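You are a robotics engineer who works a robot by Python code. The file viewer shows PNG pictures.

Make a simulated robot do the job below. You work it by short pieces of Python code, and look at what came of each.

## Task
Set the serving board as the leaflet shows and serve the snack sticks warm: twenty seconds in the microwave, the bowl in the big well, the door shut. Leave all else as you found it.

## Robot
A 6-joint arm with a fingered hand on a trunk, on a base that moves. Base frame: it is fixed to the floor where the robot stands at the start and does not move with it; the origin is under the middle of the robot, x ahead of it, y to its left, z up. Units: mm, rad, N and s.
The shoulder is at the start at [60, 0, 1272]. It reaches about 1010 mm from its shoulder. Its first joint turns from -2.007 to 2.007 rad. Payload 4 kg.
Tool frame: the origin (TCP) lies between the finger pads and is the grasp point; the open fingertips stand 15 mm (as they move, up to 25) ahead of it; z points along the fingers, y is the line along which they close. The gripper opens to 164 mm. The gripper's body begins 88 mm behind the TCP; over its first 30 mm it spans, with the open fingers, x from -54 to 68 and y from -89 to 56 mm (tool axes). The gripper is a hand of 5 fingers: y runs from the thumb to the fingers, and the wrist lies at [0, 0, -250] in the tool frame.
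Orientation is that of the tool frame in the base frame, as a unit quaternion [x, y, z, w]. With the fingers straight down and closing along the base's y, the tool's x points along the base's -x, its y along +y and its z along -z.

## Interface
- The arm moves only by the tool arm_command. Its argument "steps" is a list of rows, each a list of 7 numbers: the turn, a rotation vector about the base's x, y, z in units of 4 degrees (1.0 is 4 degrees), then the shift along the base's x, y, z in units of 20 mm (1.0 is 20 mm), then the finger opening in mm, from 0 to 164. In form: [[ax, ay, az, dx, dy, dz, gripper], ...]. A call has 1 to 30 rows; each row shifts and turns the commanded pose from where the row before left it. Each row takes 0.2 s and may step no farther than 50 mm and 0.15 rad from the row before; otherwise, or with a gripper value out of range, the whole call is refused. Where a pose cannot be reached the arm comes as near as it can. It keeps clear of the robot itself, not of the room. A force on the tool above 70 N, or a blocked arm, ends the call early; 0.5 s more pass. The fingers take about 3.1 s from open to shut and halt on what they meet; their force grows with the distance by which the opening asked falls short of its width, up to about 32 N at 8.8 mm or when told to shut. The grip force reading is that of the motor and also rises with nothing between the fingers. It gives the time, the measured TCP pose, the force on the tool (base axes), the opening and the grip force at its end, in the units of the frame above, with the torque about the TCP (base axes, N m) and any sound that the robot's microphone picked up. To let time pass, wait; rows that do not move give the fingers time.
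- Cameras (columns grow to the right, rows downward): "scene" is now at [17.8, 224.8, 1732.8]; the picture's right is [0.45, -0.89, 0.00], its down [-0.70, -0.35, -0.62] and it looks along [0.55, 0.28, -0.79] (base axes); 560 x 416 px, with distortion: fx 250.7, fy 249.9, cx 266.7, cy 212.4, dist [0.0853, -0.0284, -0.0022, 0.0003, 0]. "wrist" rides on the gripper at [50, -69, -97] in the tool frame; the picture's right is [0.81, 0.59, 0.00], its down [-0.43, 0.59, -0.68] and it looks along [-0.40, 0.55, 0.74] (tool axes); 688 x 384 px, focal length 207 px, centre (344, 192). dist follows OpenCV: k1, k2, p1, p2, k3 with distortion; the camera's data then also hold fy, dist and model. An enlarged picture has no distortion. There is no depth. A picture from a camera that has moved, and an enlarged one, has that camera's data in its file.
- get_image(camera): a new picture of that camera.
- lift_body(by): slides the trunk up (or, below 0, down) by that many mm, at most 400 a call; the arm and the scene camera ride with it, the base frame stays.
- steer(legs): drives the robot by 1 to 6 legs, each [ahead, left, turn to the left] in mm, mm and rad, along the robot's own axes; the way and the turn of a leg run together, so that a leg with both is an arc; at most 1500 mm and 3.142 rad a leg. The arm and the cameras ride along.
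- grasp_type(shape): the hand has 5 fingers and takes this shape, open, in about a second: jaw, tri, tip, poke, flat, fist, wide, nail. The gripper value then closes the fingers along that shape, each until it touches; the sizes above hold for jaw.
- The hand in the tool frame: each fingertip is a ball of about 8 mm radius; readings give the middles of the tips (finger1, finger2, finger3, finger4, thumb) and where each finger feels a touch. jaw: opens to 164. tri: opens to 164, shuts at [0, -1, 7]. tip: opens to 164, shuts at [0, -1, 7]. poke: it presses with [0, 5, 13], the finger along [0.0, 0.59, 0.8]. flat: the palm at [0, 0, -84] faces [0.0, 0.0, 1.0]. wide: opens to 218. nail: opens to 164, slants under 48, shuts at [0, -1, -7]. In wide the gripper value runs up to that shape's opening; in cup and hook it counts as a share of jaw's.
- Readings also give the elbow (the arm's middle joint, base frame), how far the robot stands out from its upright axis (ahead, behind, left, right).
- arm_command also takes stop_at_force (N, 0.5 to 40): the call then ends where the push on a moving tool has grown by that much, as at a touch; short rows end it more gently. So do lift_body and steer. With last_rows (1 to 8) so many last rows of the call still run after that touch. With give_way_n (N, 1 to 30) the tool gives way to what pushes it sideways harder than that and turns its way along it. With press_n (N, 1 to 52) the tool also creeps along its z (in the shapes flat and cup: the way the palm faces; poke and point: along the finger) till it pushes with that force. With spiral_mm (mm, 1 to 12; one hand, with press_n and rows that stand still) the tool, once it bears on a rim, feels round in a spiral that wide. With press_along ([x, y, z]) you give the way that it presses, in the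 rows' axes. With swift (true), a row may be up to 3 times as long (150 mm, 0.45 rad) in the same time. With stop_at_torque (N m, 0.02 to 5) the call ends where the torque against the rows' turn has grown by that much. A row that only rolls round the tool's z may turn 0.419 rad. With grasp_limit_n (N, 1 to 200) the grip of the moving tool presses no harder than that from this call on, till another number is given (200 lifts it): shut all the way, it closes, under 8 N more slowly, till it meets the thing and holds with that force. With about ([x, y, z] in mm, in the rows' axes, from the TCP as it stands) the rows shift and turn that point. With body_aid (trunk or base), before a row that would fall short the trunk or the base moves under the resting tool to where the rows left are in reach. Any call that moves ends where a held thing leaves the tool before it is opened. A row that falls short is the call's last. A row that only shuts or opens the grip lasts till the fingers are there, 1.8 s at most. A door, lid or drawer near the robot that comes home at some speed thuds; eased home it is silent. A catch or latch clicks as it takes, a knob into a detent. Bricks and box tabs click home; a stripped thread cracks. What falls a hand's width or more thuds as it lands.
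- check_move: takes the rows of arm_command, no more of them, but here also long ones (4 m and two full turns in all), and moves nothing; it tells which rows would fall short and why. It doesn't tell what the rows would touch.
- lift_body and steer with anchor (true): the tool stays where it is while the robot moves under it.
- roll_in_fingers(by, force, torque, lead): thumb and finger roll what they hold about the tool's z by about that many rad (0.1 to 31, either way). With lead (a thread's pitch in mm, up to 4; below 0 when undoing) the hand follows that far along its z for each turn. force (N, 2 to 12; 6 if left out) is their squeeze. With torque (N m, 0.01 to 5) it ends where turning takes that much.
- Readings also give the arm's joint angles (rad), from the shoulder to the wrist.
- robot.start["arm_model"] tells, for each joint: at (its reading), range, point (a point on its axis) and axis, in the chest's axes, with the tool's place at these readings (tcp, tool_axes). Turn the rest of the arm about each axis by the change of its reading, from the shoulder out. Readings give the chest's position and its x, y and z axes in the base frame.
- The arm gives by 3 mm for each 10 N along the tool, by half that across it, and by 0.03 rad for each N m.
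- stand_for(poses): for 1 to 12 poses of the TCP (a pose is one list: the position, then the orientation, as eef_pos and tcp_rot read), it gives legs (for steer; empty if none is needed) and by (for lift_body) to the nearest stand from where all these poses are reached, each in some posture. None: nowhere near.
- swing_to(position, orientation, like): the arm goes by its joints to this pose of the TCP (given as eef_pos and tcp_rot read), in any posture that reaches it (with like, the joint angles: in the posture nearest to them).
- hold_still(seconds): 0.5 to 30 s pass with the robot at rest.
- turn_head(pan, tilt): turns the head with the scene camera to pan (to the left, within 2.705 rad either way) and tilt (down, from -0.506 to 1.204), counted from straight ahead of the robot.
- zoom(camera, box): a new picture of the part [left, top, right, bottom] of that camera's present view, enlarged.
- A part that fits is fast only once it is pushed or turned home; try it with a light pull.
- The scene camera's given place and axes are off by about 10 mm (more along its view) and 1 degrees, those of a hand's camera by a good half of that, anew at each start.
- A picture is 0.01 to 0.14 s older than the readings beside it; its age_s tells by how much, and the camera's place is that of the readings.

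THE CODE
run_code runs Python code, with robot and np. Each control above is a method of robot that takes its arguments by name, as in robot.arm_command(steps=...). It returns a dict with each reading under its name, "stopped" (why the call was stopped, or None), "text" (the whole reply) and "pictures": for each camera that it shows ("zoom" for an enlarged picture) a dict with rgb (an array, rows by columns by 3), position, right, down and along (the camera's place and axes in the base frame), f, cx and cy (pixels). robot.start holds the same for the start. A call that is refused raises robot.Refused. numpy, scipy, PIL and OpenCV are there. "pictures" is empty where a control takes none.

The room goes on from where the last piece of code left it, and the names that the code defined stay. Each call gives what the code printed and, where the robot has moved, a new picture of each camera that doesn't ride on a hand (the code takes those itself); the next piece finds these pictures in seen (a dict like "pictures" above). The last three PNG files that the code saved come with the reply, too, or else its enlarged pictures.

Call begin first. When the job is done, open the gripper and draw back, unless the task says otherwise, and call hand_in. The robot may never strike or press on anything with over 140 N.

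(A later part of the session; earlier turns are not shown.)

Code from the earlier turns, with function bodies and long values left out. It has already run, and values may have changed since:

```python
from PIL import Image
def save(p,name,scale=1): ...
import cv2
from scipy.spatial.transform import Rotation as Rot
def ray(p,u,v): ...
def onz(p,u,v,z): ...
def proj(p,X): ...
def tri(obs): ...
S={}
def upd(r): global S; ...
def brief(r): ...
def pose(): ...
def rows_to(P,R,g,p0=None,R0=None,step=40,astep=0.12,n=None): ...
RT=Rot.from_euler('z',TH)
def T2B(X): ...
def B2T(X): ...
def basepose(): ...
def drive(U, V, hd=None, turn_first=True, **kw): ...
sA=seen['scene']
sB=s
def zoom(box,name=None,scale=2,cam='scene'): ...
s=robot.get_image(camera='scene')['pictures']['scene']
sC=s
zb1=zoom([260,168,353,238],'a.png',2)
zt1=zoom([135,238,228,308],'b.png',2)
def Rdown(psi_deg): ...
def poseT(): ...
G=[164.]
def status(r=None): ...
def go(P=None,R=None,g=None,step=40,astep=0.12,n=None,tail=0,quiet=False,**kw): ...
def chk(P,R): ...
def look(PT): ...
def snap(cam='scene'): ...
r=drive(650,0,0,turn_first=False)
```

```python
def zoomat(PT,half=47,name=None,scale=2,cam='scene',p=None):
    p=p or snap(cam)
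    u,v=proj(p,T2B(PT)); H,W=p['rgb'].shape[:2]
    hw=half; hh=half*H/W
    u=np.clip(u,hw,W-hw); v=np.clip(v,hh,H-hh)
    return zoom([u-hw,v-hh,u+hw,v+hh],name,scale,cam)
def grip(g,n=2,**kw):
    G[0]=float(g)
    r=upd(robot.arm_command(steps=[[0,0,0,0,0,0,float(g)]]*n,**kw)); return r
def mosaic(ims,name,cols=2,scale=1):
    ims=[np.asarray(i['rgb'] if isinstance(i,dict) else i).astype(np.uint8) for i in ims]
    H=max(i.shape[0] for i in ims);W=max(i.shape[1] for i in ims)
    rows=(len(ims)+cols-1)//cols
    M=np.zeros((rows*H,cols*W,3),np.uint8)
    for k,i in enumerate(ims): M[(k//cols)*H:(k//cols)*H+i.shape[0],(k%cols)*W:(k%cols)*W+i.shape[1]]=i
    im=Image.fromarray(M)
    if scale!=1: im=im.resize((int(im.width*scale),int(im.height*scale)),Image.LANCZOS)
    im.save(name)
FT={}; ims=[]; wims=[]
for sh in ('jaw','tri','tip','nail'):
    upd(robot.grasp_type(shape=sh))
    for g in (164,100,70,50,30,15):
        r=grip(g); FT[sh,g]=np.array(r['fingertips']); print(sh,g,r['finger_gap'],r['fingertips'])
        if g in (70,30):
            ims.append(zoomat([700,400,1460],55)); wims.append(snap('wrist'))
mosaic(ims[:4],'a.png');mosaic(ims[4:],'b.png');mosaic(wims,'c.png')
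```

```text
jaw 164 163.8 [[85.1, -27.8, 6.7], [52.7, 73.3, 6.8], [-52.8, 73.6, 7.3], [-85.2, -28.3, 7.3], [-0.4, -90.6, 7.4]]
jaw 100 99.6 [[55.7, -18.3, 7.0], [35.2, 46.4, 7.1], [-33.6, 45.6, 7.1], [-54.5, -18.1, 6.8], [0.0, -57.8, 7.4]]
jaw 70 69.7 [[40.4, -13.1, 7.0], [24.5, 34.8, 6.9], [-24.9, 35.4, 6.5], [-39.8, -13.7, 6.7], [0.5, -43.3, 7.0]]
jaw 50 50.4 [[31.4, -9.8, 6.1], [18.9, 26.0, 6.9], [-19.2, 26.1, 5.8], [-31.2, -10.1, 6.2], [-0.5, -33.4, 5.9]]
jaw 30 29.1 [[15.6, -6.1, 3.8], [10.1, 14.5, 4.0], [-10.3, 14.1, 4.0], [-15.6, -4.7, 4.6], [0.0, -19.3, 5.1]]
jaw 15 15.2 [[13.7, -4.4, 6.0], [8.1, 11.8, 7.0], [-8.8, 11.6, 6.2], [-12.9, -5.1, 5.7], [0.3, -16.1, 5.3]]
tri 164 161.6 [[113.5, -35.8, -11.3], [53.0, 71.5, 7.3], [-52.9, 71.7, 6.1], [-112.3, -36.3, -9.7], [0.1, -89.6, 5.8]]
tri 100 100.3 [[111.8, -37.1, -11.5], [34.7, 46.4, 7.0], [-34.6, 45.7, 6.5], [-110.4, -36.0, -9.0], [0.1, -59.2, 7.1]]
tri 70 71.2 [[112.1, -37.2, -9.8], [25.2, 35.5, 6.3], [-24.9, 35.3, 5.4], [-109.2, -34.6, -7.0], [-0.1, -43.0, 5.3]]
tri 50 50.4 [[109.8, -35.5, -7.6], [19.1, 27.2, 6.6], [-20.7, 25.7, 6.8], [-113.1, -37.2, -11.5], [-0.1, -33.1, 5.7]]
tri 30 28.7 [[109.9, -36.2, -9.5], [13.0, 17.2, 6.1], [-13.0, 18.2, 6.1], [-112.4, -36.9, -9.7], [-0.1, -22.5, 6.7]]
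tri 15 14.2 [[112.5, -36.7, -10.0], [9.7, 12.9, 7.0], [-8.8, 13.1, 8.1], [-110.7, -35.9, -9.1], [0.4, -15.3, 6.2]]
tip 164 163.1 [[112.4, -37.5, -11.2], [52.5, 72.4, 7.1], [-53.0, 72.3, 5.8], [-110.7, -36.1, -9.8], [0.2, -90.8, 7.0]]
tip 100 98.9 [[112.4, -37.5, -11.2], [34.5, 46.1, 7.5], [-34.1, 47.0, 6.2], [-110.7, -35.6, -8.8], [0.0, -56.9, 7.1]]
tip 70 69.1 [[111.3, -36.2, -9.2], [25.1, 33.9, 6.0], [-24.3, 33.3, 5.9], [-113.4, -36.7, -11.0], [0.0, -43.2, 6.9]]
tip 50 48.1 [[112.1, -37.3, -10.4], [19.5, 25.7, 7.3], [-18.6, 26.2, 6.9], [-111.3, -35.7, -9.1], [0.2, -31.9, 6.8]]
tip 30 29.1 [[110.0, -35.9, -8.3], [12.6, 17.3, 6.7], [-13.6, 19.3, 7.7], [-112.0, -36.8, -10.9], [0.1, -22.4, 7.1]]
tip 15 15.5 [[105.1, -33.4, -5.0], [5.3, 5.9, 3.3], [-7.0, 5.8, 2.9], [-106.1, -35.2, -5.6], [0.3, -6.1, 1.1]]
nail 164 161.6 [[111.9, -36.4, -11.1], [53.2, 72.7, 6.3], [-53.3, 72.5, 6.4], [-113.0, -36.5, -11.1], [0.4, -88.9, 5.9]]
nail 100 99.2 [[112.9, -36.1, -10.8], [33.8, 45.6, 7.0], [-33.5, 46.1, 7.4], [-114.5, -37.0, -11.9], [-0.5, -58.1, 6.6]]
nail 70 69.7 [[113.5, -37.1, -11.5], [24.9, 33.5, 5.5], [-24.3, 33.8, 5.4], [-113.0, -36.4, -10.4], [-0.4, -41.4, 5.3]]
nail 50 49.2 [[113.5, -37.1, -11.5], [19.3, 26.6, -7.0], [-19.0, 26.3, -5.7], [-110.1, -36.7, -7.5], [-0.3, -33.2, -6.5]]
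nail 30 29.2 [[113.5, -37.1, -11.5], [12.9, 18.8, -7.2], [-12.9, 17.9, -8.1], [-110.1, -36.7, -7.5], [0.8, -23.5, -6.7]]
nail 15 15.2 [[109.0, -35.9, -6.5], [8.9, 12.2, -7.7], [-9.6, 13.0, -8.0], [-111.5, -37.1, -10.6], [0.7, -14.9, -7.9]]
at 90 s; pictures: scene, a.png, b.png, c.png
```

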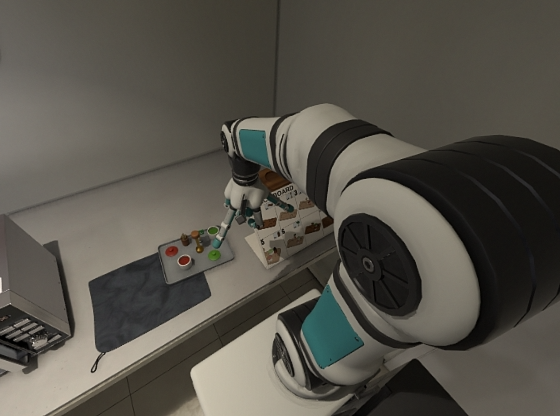

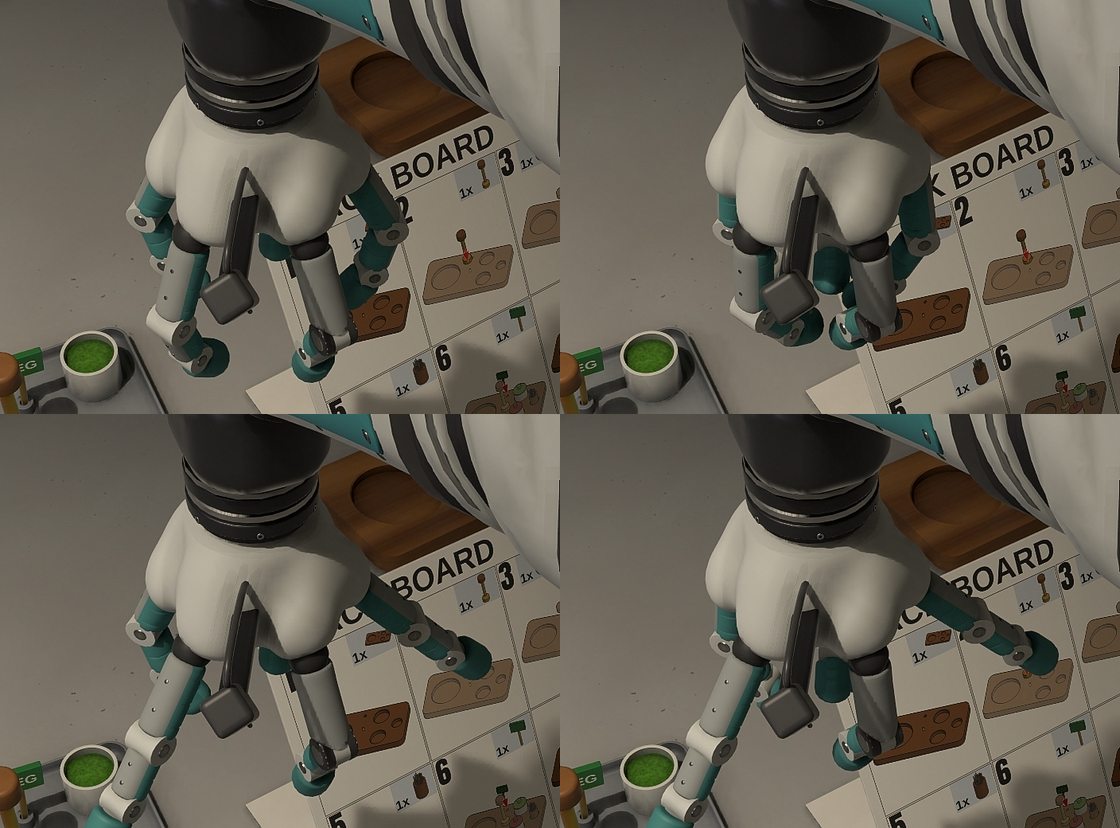

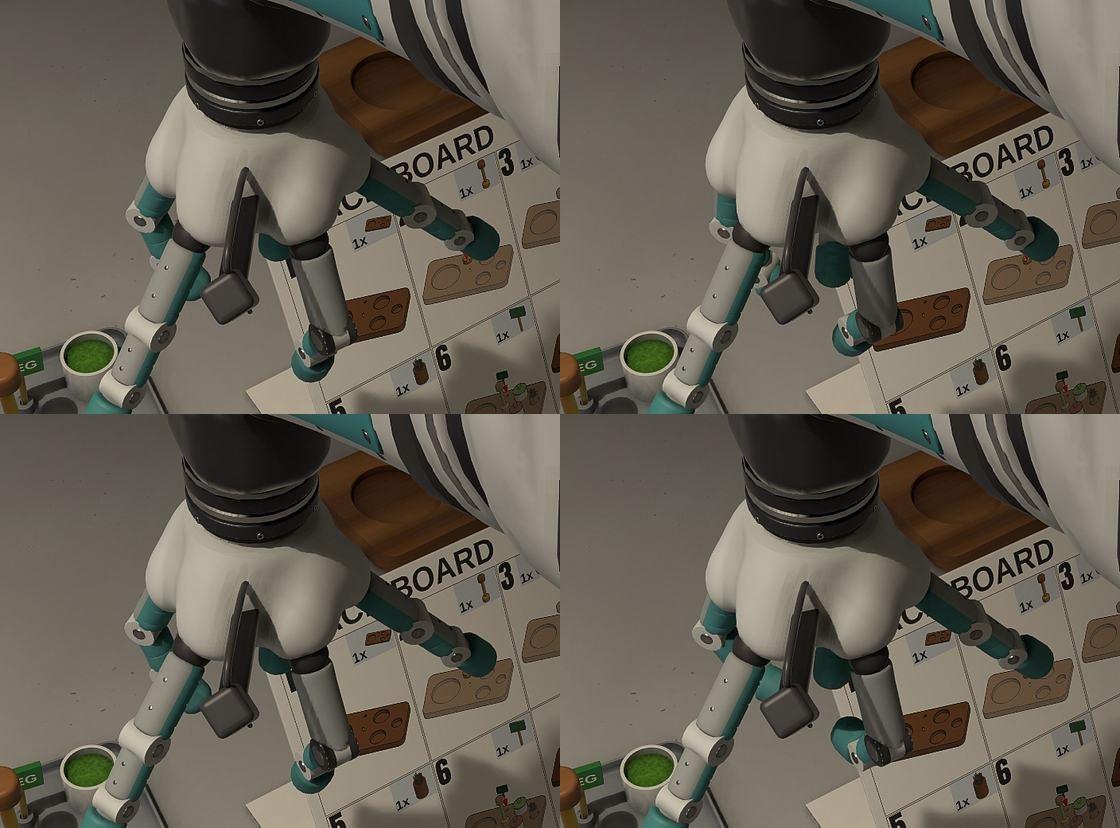

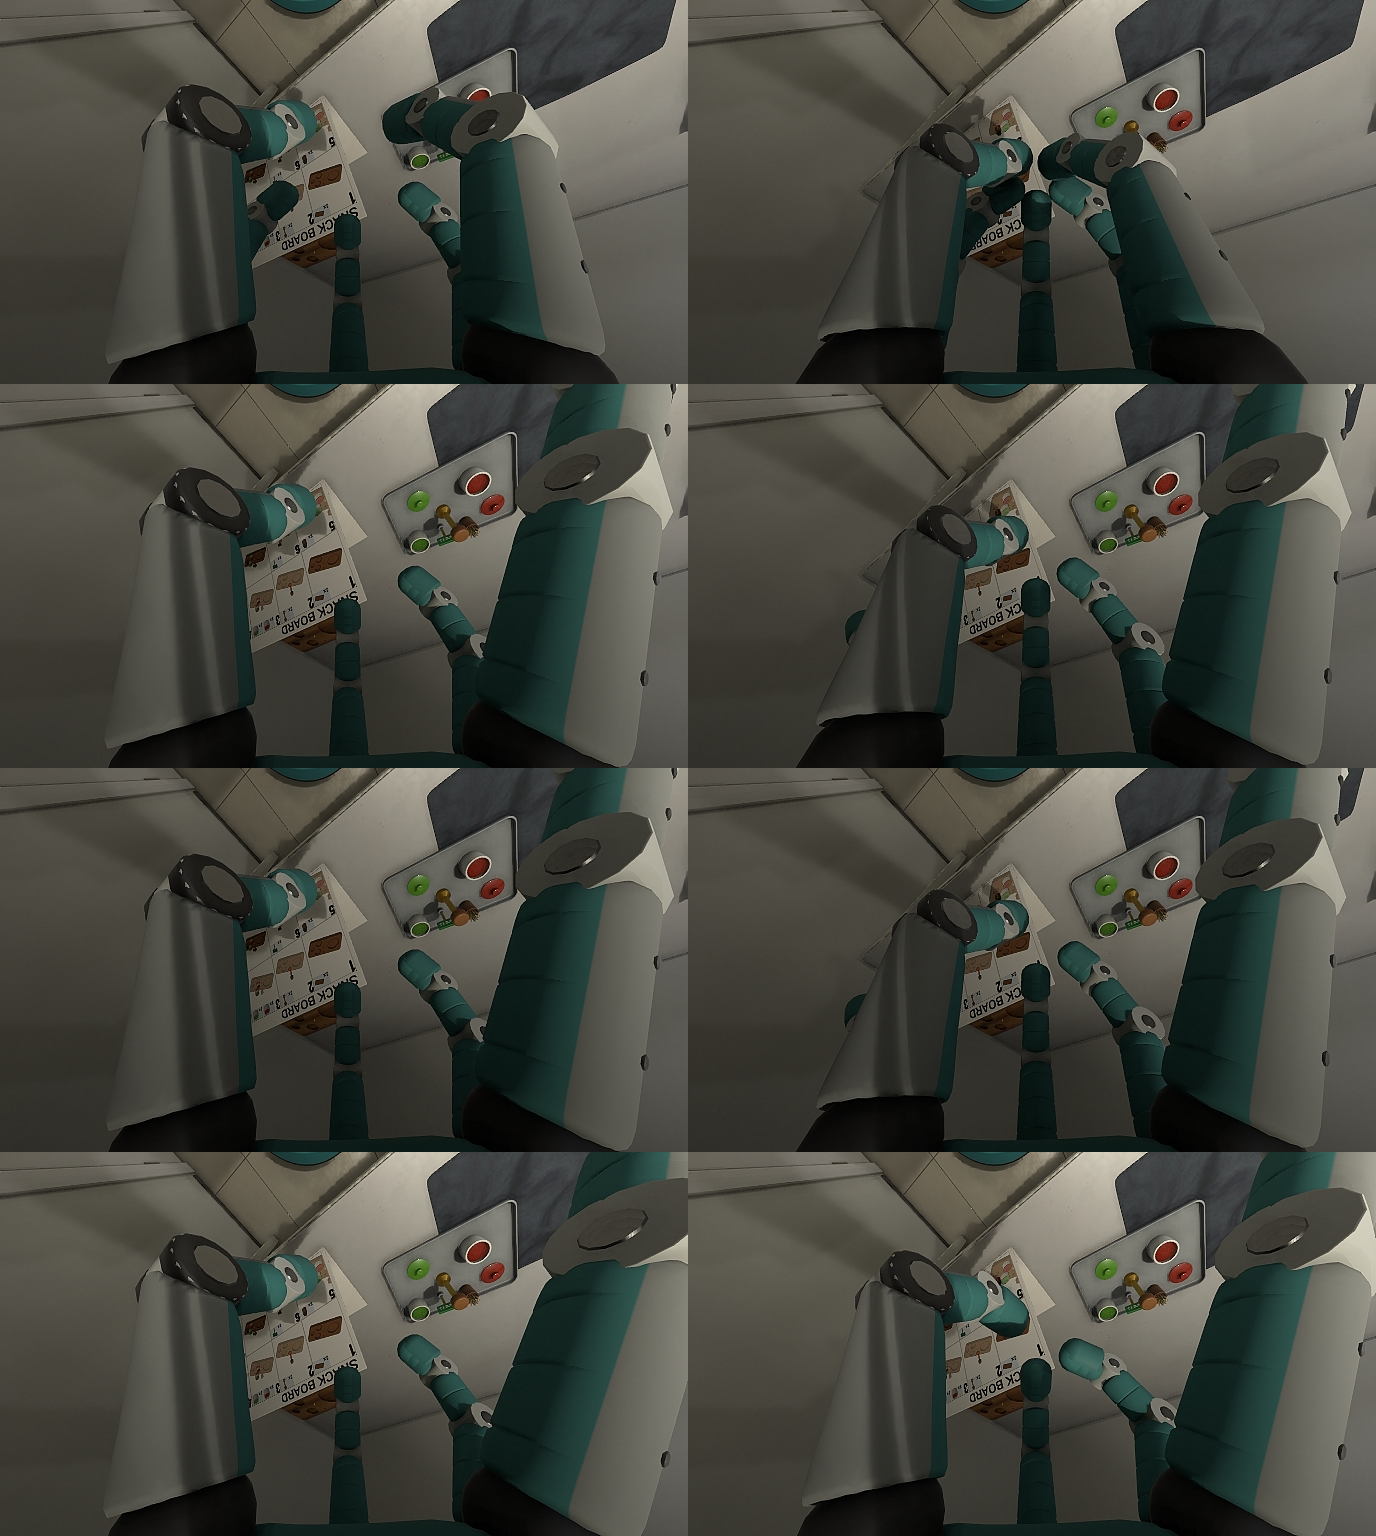

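```python
upd(robot.grasp_type(shape='tri')); grip(164)
cs={}
for nm,(a,b,c) in dict(TL=((221,209),(178,191),(234,236)),TR=((339,182),(324,170),(344,210)),BL=((241,297),(207,322),(249,309)),BR=((347,259),(348,268),(349,277))).items():
    X,e=tri([(sA,*a),(sB,*b),(sC,*c)]); cs[nm]=X; print(nm,B2T(X),e)
```

```text
TL [ 776.8  577.9 1248.9] [1.8, 3.4, 2.7]
TR [1178.2  576.5 1243.9] [0.8, 1.9, 2.7]
BL [ 775.3  424.6 1004.1] [1.8, 3.9, 2.2]
BR [1182.1  436.   993.6] [3.1, 1.7, 1.6]
at 92 s; pictures: scene
```

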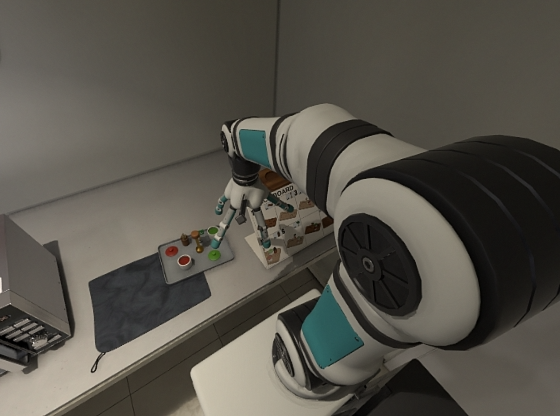

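```python
CAL=[]
def leafshot(cam):
    p=snap(cam); H,W=p['rgb'].shape[:2]
    uv=np.array([proj(p,c) for c in cs.values()]); lo=np.maximum(uv.min(0)-5,0); hi=np.minimum(uv.max(0)+5,[W,H])
    z=zoom([lo[0],lo[1],hi[0],hi[1]],cam=cam)
    CAL.append(dict(cam=cam,z=z,p=p,S=S)); return z
def Rtilt(psi,tiltV=0,tiltU=0):
    # tiltV>0: fingers lean toward +V ; tiltU>0: toward +U
    return Rot.from_euler('x',np.radians(tiltV))*Rot.from_euler('y',np.radians(-tiltU))*Rdown(psi)
ims=[]
for P,R in [([930,370,1360],Rtilt(126)),([800,360,1340],Rtilt(105)),([1050,360,1370],Rtilt(150,10)),([930,350,1330],Rtilt(126,25)),([800,380,1400],Rtilt(80,15)),([720,450,1380],Rtilt(40,0,10))]:
    go(P,R,tail=2); ims.append(leafshot('wrist'))
mosaic(ims,'a.png')
```

```text
T [ 929.   370.3 1359.9] z [0.002, 0.001, -1.0] psi 125.9 F [ 0.2 -0.9  0.2] M [-0.04, -0.0, 0.01] gap 164.0 gf 0.0 stop None q [0.74, 0.044, 0.0, 2.117, 0.002, 0.976, -1.372] t 94.4
  > mean force: [0.44, -0.59, -0.1]
  > joints allow a turn about the tool's z of: [4.363, -1.571]
T [ 798.6  359.7 1339.9] z [0.005, 0.004, -1.0] psi 105.0 F [ 0.4  0.  -0.3] M [-0.0, -0.01, 0.0] gap 164.0 gf 0.1 stop None q [0.469, -0.154, 0.0, 2.382, 0.002, 0.908, -0.737] t 95.8
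  > mean force: [-0.13, 0.62, -0.18]
  > joints allow a turn about the tool's z of: [3.665, -2.269]
T [1049.7  361.2 1367.6] z [-0.008, 0.17, -0.985] psi 150.3 F [ 0.   0.  -0.3] M [-0.0, -0.01, -0.01] gap 164.0 gf 0.1 stop None q [1.009, 0.201, 0.0, 1.909, 0.185, 0.955, -2.161] t 97.8
  > mean force: [0.18, 0.06, 0.35]
  > joints allow a turn about the tool's z of: [5.061, -0.873]
T [ 930.1  348.3 1330.7] z [0.003, 0.419, -0.908] psi 128.6 F [ 0.4 -0.3  0.9] M [0.0, -0.02, -0.03] gap 164.0 gf 0.1 stop None q [1.0, -0.08, 0.0, 2.405, 0.604, 0.667, -2.086] t 99.4
  > mean force: [-0.55, -0.08, -0.03]
  > joints allow a turn about the tool's z of: [5.061, -0.873]
T [ 829.8  376.2 1384.5] z [0.012, 0.293, -0.956] psi 90.0 F [0.4 0.3 0.1] M [0.02, -0.03, 0.03] gap 164.0 gf 0.0 stop None q [0.641, -0.311, 0.0, 2.424, 0.236, 0.794, -0.789] t 101.5
  > out of reach, approached as far as the arm can: row 6 (row 6: joint 2 at its end (1 is at the shoulder); short by 12.0 mm and 0.052 rad)
  > joints allow a turn about the tool's z of: [3.665, -2.094]
T [ 719.6  448.7 1379.9] z [0.173, 0.001, -0.985] psi 40.3 F [-0.5 -1.  -0.2] M [0.01, 0.01, 0.0] gap 164.0 gf 0.1 stop None q [0.066, -0.056, 0.0, 2.182, -0.202, 1.014, 0.911] t 103.8
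  > mean force: [-0.27, 0.37, 0.18]
  > joints allow a turn about the tool's z of: [2.094, -3.84]
at 104 s; pictures: scene, a.png
```

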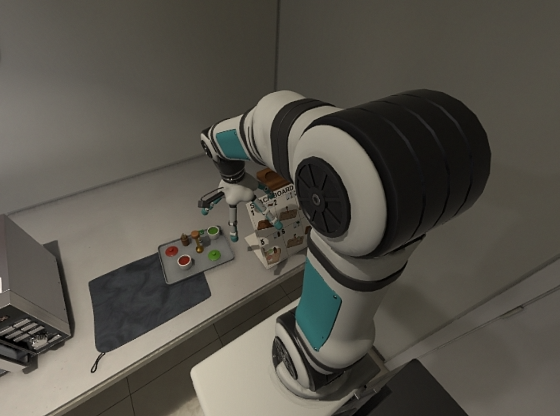

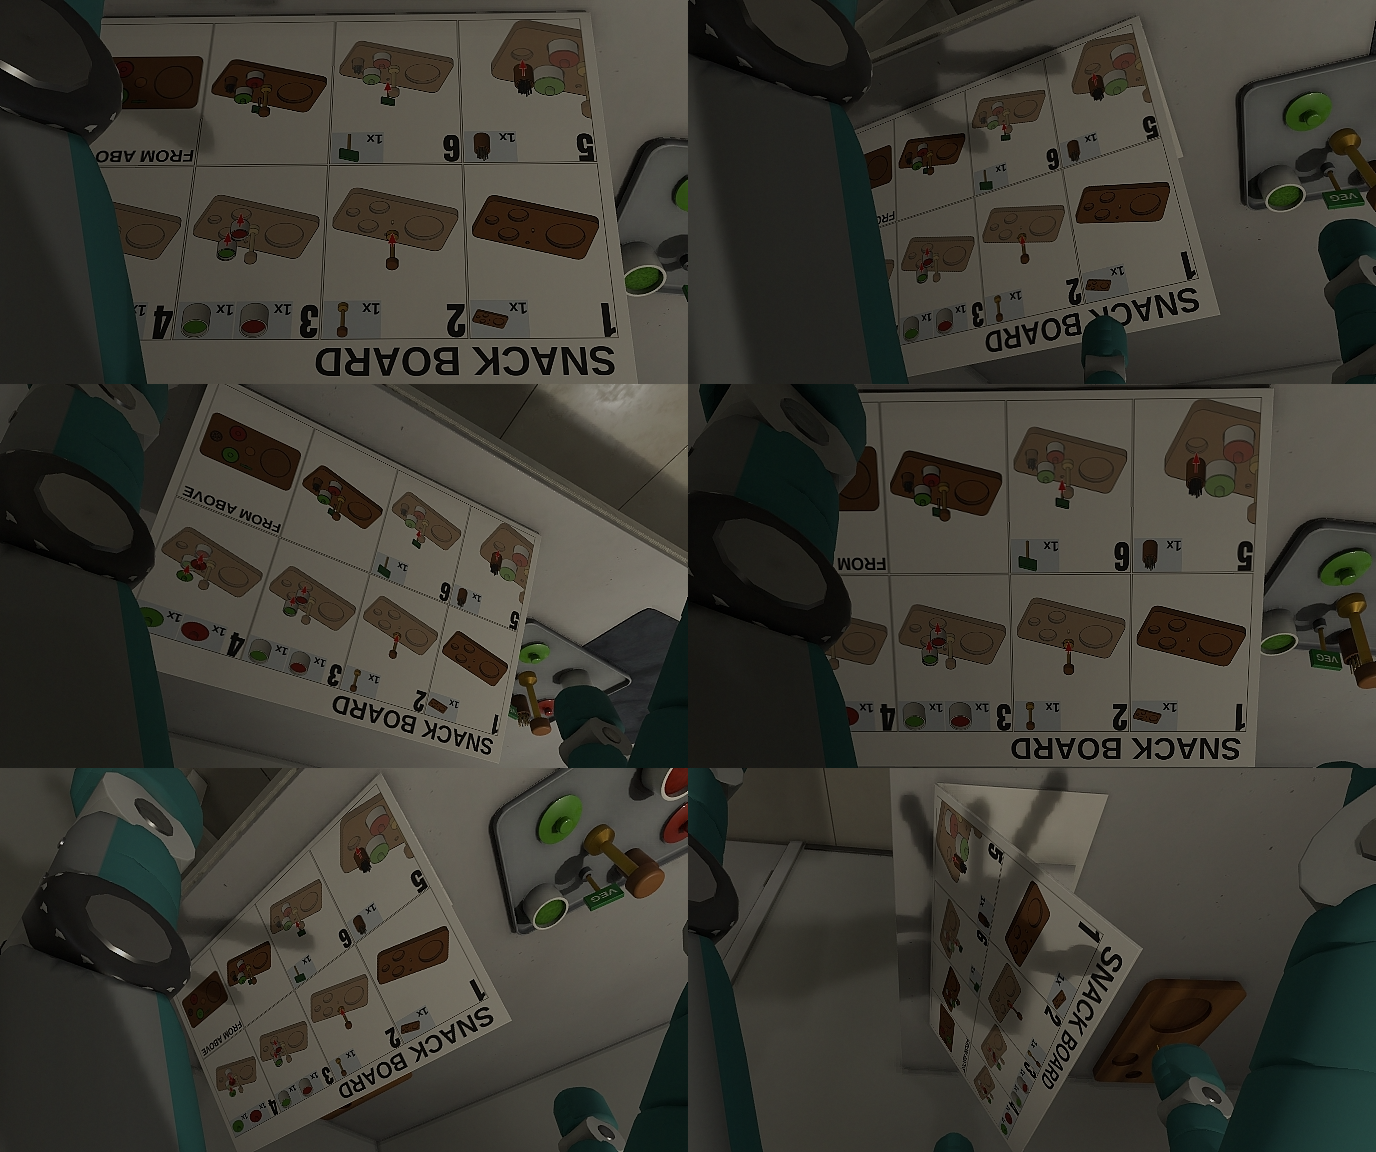

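```python
go([780,380,1440],Rdown(90))
ims=[]
r=drive(650,-20,-1.2)
LC=np.array([980,500,1120.])
for dp,dt in ((0,0),(0.5,0.25),(-0.4,-0.3)):
    look(LC); pn,tl=S['head pan, tilt']; upd(robot.turn_head(pan=pn+dp,tilt=min(1.2,tl+dt))); ims.append(leafshot('scene'))
upd(robot.lift_body(by=-380))
for dp,dt in ((0,0),(0.45,-0.3)):
    look(LC); pn,tl=S['head pan, tilt']; upd(robot.turn_head(pan=pn+dp,tilt=min(1.2,tl+dt))); ims.append(leafshot('scene'))
upd(robot.lift_body(by=380))
r=drive(930,-80,-0.35)
go(poseT()[0]+[80,-200,0])
for dp,dt in ((0,0),(0.4,-0.3),(-0.3,0.2)):
    look(LC); pn,tl=S['head pan, tilt']; upd(robot.turn_head(pan=pn+dp,tilt=min(1.2,tl+dt))); ims.append(leafshot('scene'))
mosaic(ims,'a.png',3)
```

```text
T [ 780.9  379.1 1439.1] z [-0.005, 0.003, -1.0] psi 90.0 F [ 0.7 -0.2 -0.3] M [-0.01, 0.03, 0.03] gap 164.0 gf 0.0 stop None q [0.4, -0.251, 0.0, 2.203, 0.007, 1.189, -0.405] t 105.7
  > joints allow a turn about the tool's z of: [3.316, -2.618]
base [641.5 -18.3  -1.2] None
base [932.4 -79.8  -0.4] None
T [1205.1  171.6 1438.3] z [-0.003, 0.004, -1.0] psi 69.8 F [0.  0.  0.2] M [-0.0, -0.01, -0.01] gap 164.0 gf 0.1 stop None q [0.564, -0.312, 0.0, 2.255, 0.005, 1.201, -0.567] t 138.0
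  > out of reach, approached as far as the arm can: row 2 (row 2: joint 2 at its end (1 is at the shoulder); short by 12.0 mm and 0.0 rad)
  > joints allow a turn about the tool's z of: [3.491, -2.443]
at 145 s; pictures: scene, a.png
```

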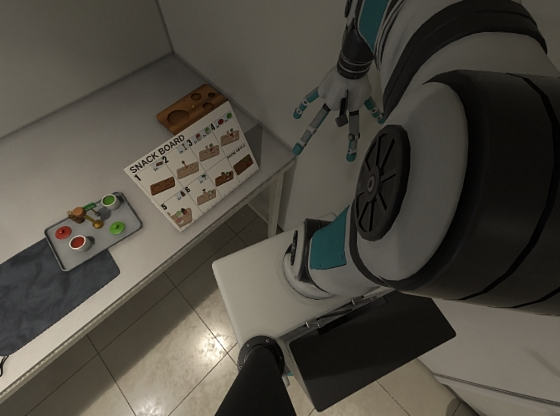

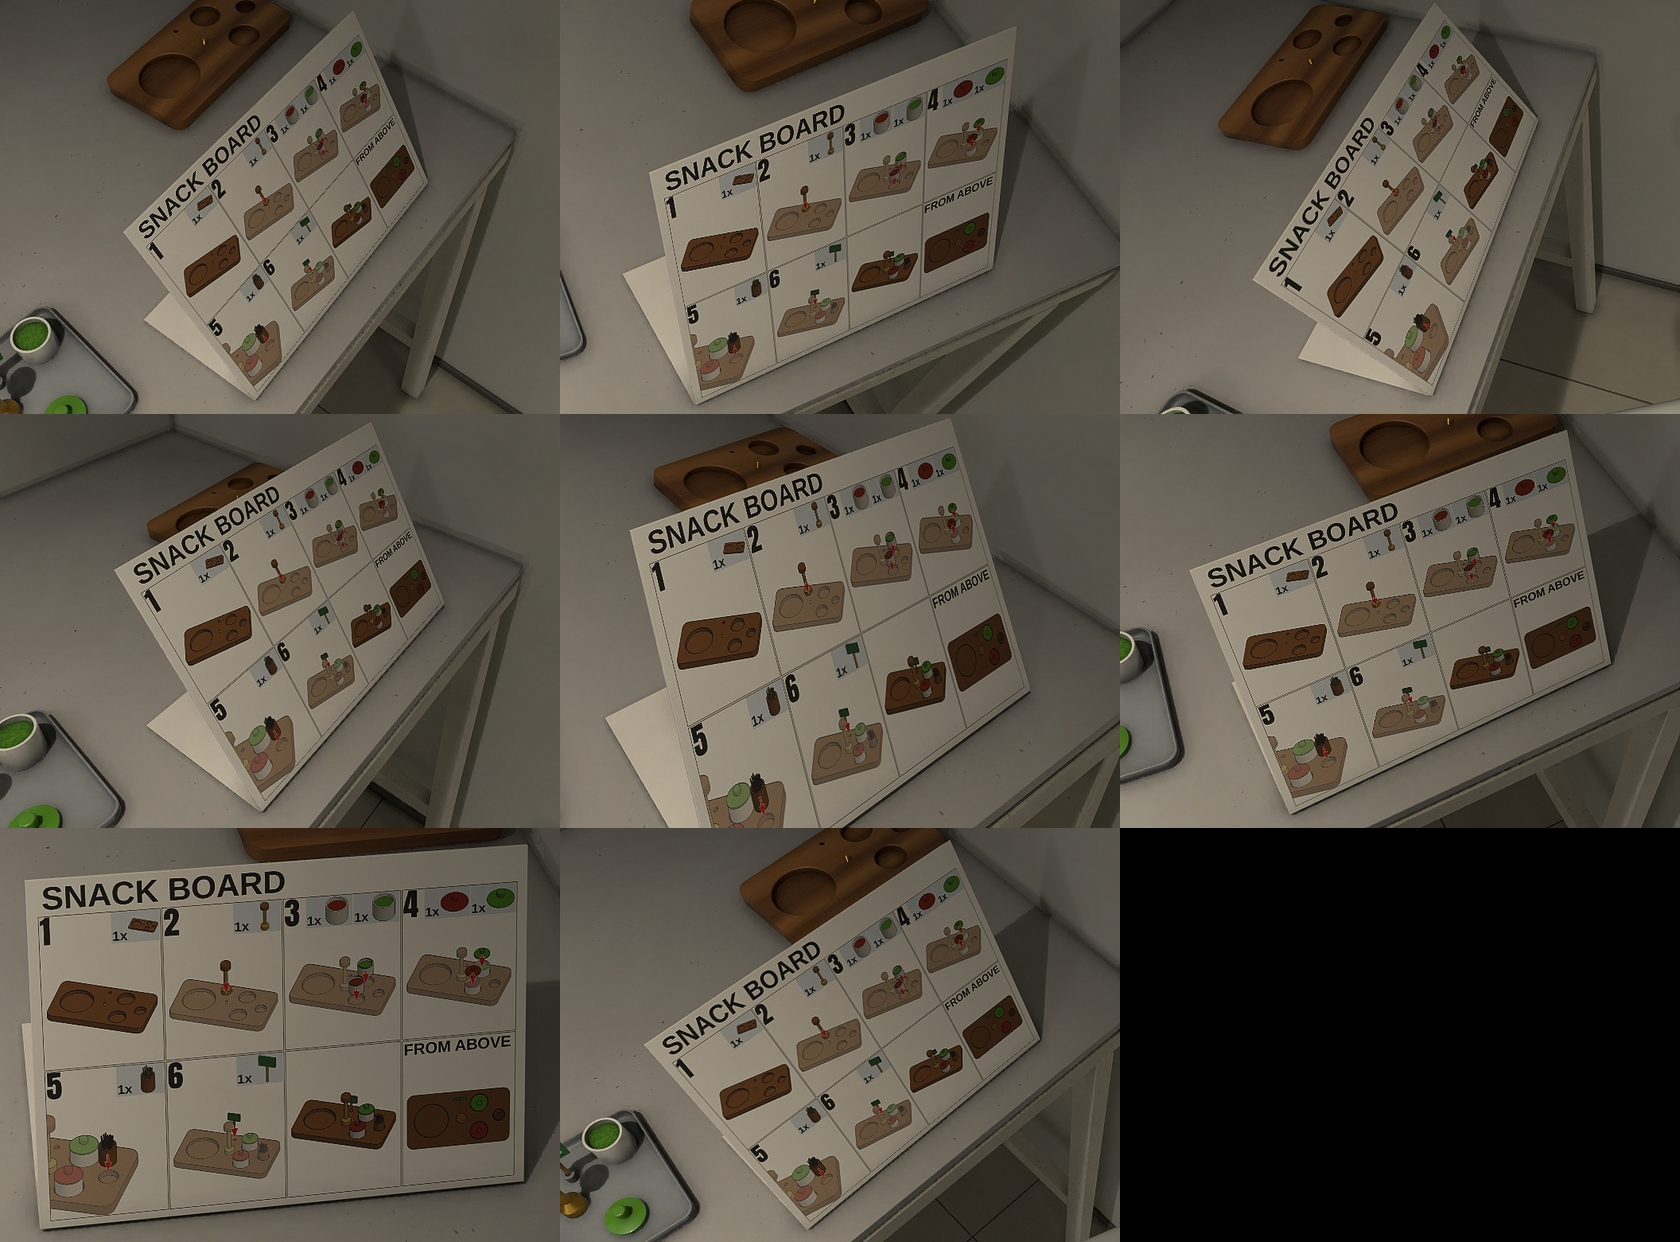

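```python
from scipy.optimize import least_squares
print({k:v for k,v in CAL[12]['z'].items() if k!='rgb'}); print({k:v for k,v in CAL[12]['p'].items() if k!='rgb'})
O=cs['TL']; ex=(cs['TR']-cs['TL']+cs['BR']-cs['BL']); ex/=np.linalg.norm(ex)
ey=(cs['BL']-cs['TL']+cs['BR']-cs['TR']); ey-=ex*(ey@ex); ey/=np.linalg.norm(ey)
sc=1.6; Wd,Hd=int(460*sc),int(340*sc)
def planeH(z):
    src=np.array([[0,0],[Wd,0],[Wd,Hd],[0,Hd]],np.float32)
    dst=np.array([proj(z,O+ex*(a/sc-25)+ey*(b/sc-25)) for a,b in src],np.float32)
    return cv2.getPerspectiveTransform(src,dst)
def gray(z): return cv2.cvtColor(np.asarray(z['rgb']).astype(np.uint8),cv2.COLOR_RGB2GRAY)
def norm(g):
    g=g.astype(np.float32); m=cv2.GaussianBlur(g,(0,0),15)+3
    return np.clip(g/m*150,0,255).astype(np.uint8)
def warp(z,H): return norm(cv2.warpPerspective(gray(z),H,(Wd,Hd),flags=cv2.INTER_CUBIC|cv2.WARP_INVERSE_MAP))
ref=warp(CAL[12]['z'],planeH(CAL[12]['z']))
mask=np.zeros_like(ref); mask[55:Hd-55,55:Wd-55]=255
pts=cv2.goodFeaturesToTrack(ref,150,0.05,14,mask=mask)
sift=cv2.SIFT_create(); k0,d0=sift.detectAndCompute(ref,mask)
OBS=[]
for i,c in enumerate(CAL):
    H=planeH(c['z']); im=warp(c['z'],H); k1,d1=sift.detectAndCompute(im,None)
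    m=[a for a,b in cv2.BFMatcher().knnMatch(d0,d1,k=2) if a.distance<0.8*b.distance]
    H2,inl=cv2.findHomography(np.float32([k0[a.queryIdx].pt for a in m]),np.float32([k1[a.trainIdx].pt for a in m]),cv2.RANSAC,2.0)
    H=H@H2; im=warp(c['z'],H)
    q,st,err=cv2.calcOpticalFlowPyrLK(ref,im,pts,None,winSize=(21,21),maxLevel=1)
    ok=(st[:,0]==1)&(np.linalg.norm(q-pts,axis=2)[:,0]<1.5)&(err[:,0]<14)
    uv=cv2.perspectiveTransform(q,H)[:,0]
    h,w_=c['z']['rgb'].shape[:2]; ok&=(uv[:,0]>8)&(uv[:,1]>8)&(uv[:,0]<w_-8)&(uv[:,1]<h-8)
    print(i,c['cam'],inl.sum(),ok.sum())
    for j in np.where(ok)[0]: OBS.append((i,j,*uv[j]))
OBS=np.array(OBS)
```

```text
{'position': array([ 615.4, -420.8, 1935. ]), 'right': array([ 0.8, -0.7,  0. ]), 'down': array([-0.4, -0.5, -0.8]), 'along': array([ 0.5,  0.6, -0.6]), 'f': 1087.2, 'cx': 49.6, 'cy': -214.6, 'age_s': 0.033}
{'position': array([ 615.4, -420.8, 1935. ]), 'right': array([ 0.8, -0.7,  0. ]), 'down': array([-0.4, -0.5, -0.8]), 'along': array([ 0.5,  0.6, -0.6]), 'f': 250.7, 'cx': 266.7, 'cy': 212.4, 'fy': 249.9, 'dist': array([ 0.1, -0. , -0. ,  0. ,  0. ]), 'model': 'radial', 'age_s': 0.033}
0 wrist 288 84
1 wrist 257 78
2 wrist 356 113
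3 wrist 288 94
4 wrist 264 67
5 wrist 174 18
6 scene 229 85
7 scene 312 114
8 scene 216 84
9 scene 268 89
10 scene 355 114
11 scene 364 131
12 scene 1169 147
13 scene 300 118
at 145 s; pictures: none, as the robot has not moved
```

```python
def camR(p): return np.array([p['right'],p['down'],p['along']]).T
OFF={'scene':np.zeros(6),'wrist':np.zeros(6)}
def fix(p,cam,off=None):
    o=OFF[cam] if off is None else off
    R=camR(p); R2=R@Rot.from_rotvec(o[3:]).as_matrix()
    q=dict(p); q['position']=np.array(p['position'])+R@o[:3]; q['right'],q['down'],q['along']=R2.T; return q
ids=OBS[:,0].astype(int); js=OBS[:,1].astype(int); NP=len(pts); NC=len(CAL)
p2=pts[:,0]/sc-25
def model(x):
    offs={'scene':x[0:6],'wrist':x[6:12]}
    R=Rot.from_rotvec(x[15:18]); sx,sy,sh,k1,k2=x[18:23]
    a=p2[:,0]*(1+sx)+p2[:,1]*sh; b=p2[:,1]*(1+sy); den=1+k1*p2[:,0]/1000+k2*p2[:,1]/1000
    X=O+x[12:15]+R.apply(np.outer(a/den,ex)+np.outer(b/den,ey))
    per=x[23:].reshape(NC,6); res=[]
    for i,c in enumerate(CAL):
        z=fix(c['z'],c['cam'],offs[c['cam']]+per[i]); k=ids==i
        C=(X[js[k]]-z['position'])@camR(z)
        uv=np.c_[z['cx']+z['f']*C[:,0]/C[:,2],z['cy']+z['f']*C[:,1]/C[:,2]]
        res.append((uv-OBS[k,2:]).ravel()/0.7)
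    pri=[(per[:,:3]/0.7).ravel(),(per[:,3:]/0.0015).ravel(),x[0:3]/10,x[3:6]/0.017,x[6:9]/6,x[9:12]/0.01]
    return np.concatenate(res+pri),X,np.concatenate(res)
x0=np.zeros(23+6*NC)
sol=least_squares(lambda x:model(x)[0],x0,x_scale='jac',loss='soft_l1',f_scale=2)
x=sol.x; rr,X,res=model(x)
np.set_printoptions(precision=4)
print('rms px',np.sqrt(np.mean(res**2))*0.7); print('scene',x[:6]); print('wrist',x[6:12]); print(x[12:23]); print(x[23:].reshape(NC,6))
cov=np.linalg.inv(sol.jac.T@sol.jac); print(np.sqrt(np.diag(cov))[:12])
np.set_printoptions(precision=1)
```

```text
rms px 0.06659701854403065
scene [  4.122    3.2307 -18.8218   0.0179   0.0118  -0.0058]
wrist [-2.4407  0.4433  6.4834  0.0024  0.0005 -0.0047]
[13.2234 -7.4552  9.1064  0.0033 -0.0161 -0.0035  0.0149  0.0124  0.0007
 -0.0028  0.0063]
[[-0.341  -0.4351  0.755   0.0003 -0.0006  0.0003]
 [ 0.5054 -0.906  -0.7458  0.0016  0.0006 -0.0013]
 [-0.4264  1.2809 -0.0776 -0.0021 -0.0009  0.0006]
 [ 0.5568 -0.0431  0.1729  0.0004  0.0004  0.0008]
 [-0.9051  0.3927  0.0479 -0.0003 -0.0004 -0.0012]
 [ 0.5037 -0.0981 -0.0707  0.      0.0009  0.0005]
 [-0.0088 -0.1156  0.125   0.0001  0.0001  0.0002]
 [ 0.1186 -0.0625  0.2115  0.0001 -0.0005  0.0003]
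 [ 0.001  -0.086   0.1554  0.0001  0.0005 -0.0003]
 [ 0.0973 -0.1397 -0.008  -0.0001  0.0005 -0.0001]
 [ 0.2668  0.0216 -0.0204  0.0001  0.0003 -0.0004]
 [-0.1384  0.1397 -0.1612 -0.0001 -0.0002  0.0002]
 [-0.1894  0.2273 -0.233   0.     -0.0004 -0.0002]
 [-0.1248  0.033  -0.1376 -0.0001 -0.0002  0.0003]]
[0.9449 1.1363 1.1642 0.0012 0.0012 0.0015 0.7721 1.1764 0.8743 0.0014
 0.0015 0.0016]
at 145 s; pictures: none, as the robot has not moved
```

```python
OFF['scene']=x[:6].copy(); OFF['wrist']=x[6:12].copy()
import pickle; pickle.dump(OFF,open('off.pkl','wb'))
def fixT(p,cam):
    q=fix(p,cam)
    for k in ('position','right','down','along'): q[k]=B2T(q[k])
    q['cam']=cam
    return q
def snap(cam='scene'): return fixT(robot.get_image(camera=cam)['pictures'][cam],cam)
def zoom(box,name=None,scale=2,cam='scene'):
    z=fixT(robot.zoom(camera=cam,box=[float(b) for b in box])['pictures']['zoom'],cam)
    if name: save(z,name,scale)
    return z
def zoomat(PT,half=47,name=None,scale=2,cam='scene',p=None):
    p=p or snap(cam)
    u,v=proj(p,PT); H,W=p['rgb'].shape[:2]
    hw=half; hh=half*H/W
    u=np.clip(u,hw,W-hw); v=np.clip(v,hh,H-hh)
    return zoom([u-hw,v-hh,u+hw,v+hh],name,scale,cam)
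def projN(z,X):
    C=(np.atleast_2d(X)-z['position'])@camR(z)
    return np.c_[z['cx']+z['f']*C[:,0]/C[:,2],z['cy']+z['f']*C[:,1]/C[:,2]]
def ortho(z,h,U,V,res=3,grid=20):
    us=np.arange(U[0],U[1],1/res); vs=np.arange(V[1],V[0],-1/res)
    uu,vv=np.meshgrid(us,vs); uv=projN(z,np.c_[uu.ravel(),vv.ravel(),np.full(uu.size,h)]).astype(np.float32)
    im=cv2.remap(np.asarray(z['rgb']).astype(np.uint8),uv[:,0].reshape(uu.shape),uv[:,1].reshape(uu.shape),cv2.INTER_CUBIC)
    im=np.clip(255*(im/255.)**0.7,0,255).astype(np.uint8)
    if grid:
        for u in np.arange(np.ceil(U[0]/grid)*grid,U[1],grid):
            for v in np.arange(np.ceil(V[0]/grid)*grid,V[1],grid):
                cv2.drawMarker(im,(int(round((u-U[0])*res)),int(round((V[1]-v)*res))),(0,255,255),cv2.MARKER_CROSS,5,1)
            cv2.putText(im,str(int(u)),(int((u-U[0])*res)-14,10),cv2.FONT_HERSHEY_SIMPLEX,0.35,(255,255,0),1)
        for v in np.arange(np.ceil(V[0]/grid)*grid,V[1],grid):
            cv2.putText(im,str(int(v)),(0,int((V[1]-v)*res)+4),cv2.FONT_HERSHEY_SIMPLEX,0.35,(255,255,0),1)
    return im
print('leaflet', [B2T(O+x[12:15]+Rot.from_rotvec(x[15:18]).apply(ex*a+ey*b)) for a,b in ((0,0),(405,0),(0,290),(405,290))])
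BV=[fixT(zb1,'scene')]; TV=[fixT(zt1,'scene')]
look([570,680,1000]); TV.append(zoomat([570,660,1030],50))
r=drive(520,40,-0.9)
look([1150,870,1000]); BV.append(zoomat([1150,870,1020],47))
look([570,680,1000]); TV.append(zoomat([570,660,1030],50))
mosaic(BV+TV[1:],'a.png',2,1.5)
```

```text
leaflet [array([ 791.9,  579.7, 1258. ]), array([1196.9,  583.5, 1254.7]), array([ 791.2,  434.7, 1006.8]), array([1196.2,  438.5, 1003.6])]
base [932.3 -82.2  -0.8] stopped in leg 1: the robot was blocked (the scanner: something stands in an arm's way); the commanded pose is now the measured one
at 157 s; pictures: scene, a.png
```

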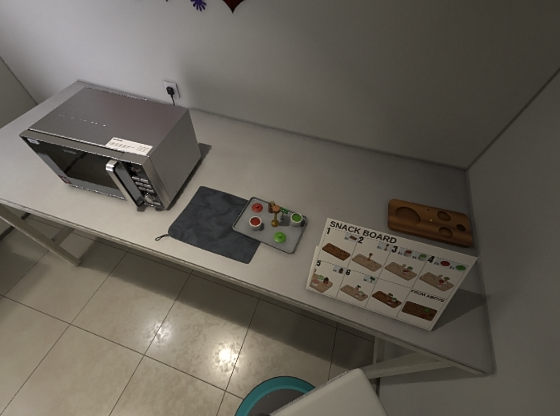

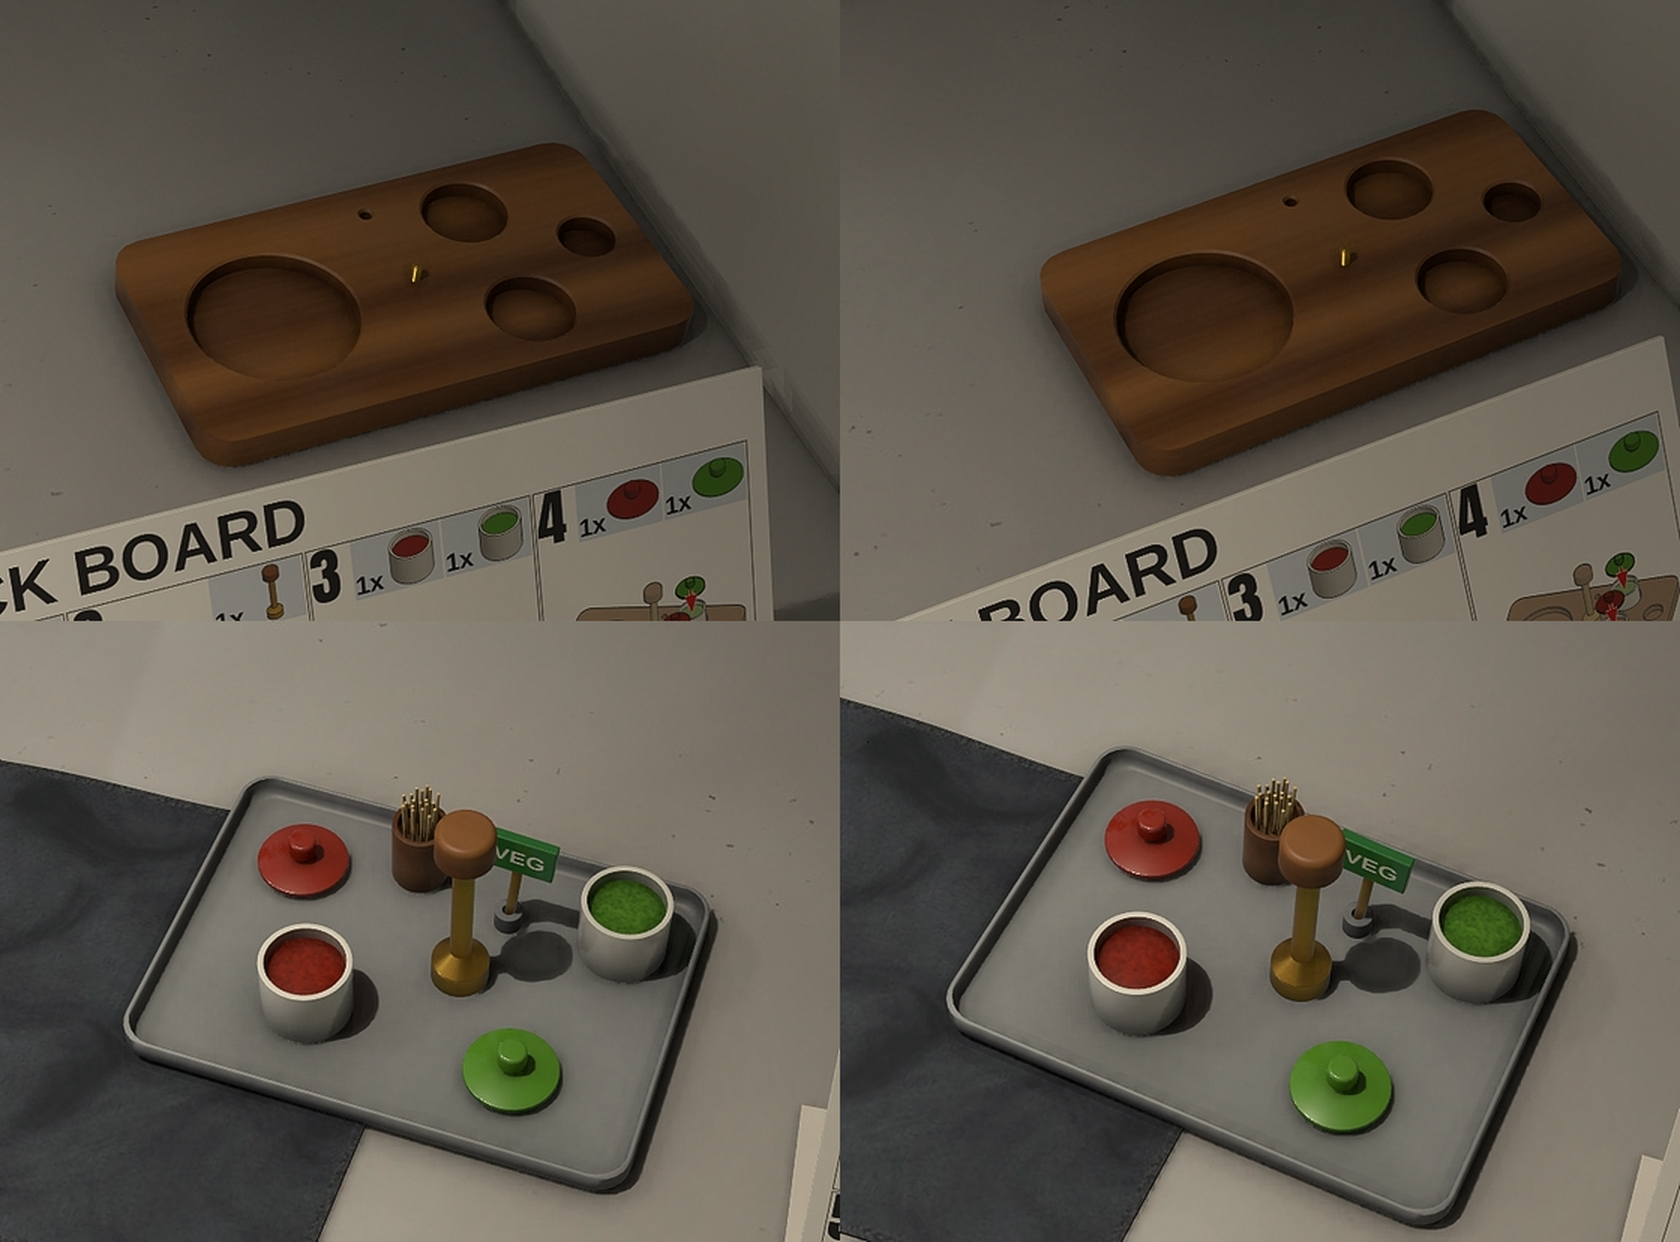

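```python
status(); print(r['text'])
r=drive(480,20,None)
look([1150,870,1000]); BV.append(zoomat([1150,870,1020],47))
look([570,680,1000]); TV.append(zoomat([570,660,1030],50))
upd(robot.lift_body(by=-350))
look([570,680,1000]); TV.append(zoomat([570,660,1030],62))
look([1150,870,1000]); BV.append(zoomat([1150,870,1020],47))
mosaic(BV[2:]+TV[3:],'a.png',2,1.5)
```

```text
T [1289.5   19.3 1438.3] z [0.0, 0.004, -1.0] psi 42.8 F [ 0.3 -0.   0.6] M [-0.02, 0.01, 0.01] gap 164.0 gf 0.1 stop None q [0.564, -0.312, 0.0, 2.253, 0.003, 1.201, -0.565] t 156.6
  > stops so far: 1
clock: 153.9
eef_pos: [1048.9, -750.5, 1438.2]
tcp_rot: [0.667, 0.745, 0.002, 0.0]
wrist_force: [0.2, -0.1, -0.9]
ft_torque: [-0.01, 0.0, 0.01]
finger_gap: 164.0
grip_force: 0.1
shape: tri
fingertips: [[112.1, -37.9, -11.0], [53.1, 71.8, 6.7], [-52.9, 73.3, 6.8], [-112.0, -36.4, -10.0], [-0.2, -90.4, 6.9]]
joint angles: [0.564, -0.312, 0.0, 2.253, 0.003, 1.201, -0.565]
elbow: [699.1, -578.9, 1798.9]
trunk travel left (down, up): [-979.0, 11.0]
robot x, y, heading: [701.2, -619.9, 0.108]
stands out: [416.0, 333.0, 308.0, 308.0]
chest position: [702.8, -617.8, 1451.2]
chest axes: [[0.9942, 0.1077, -0.0001], [-0.1077, 0.9942, -0.0006], [0.0, 0.0006, 1.0]]
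head pan, tilt: [0.574, 0.922]
stops so far: 1
stopped in leg 1: the robot was blocked (the scanner: something stands in an arm's way); the commanded pose is now the measured one
base [478.7  20.1  -0.8] None
at 171 s; pictures: scene, a.png
```

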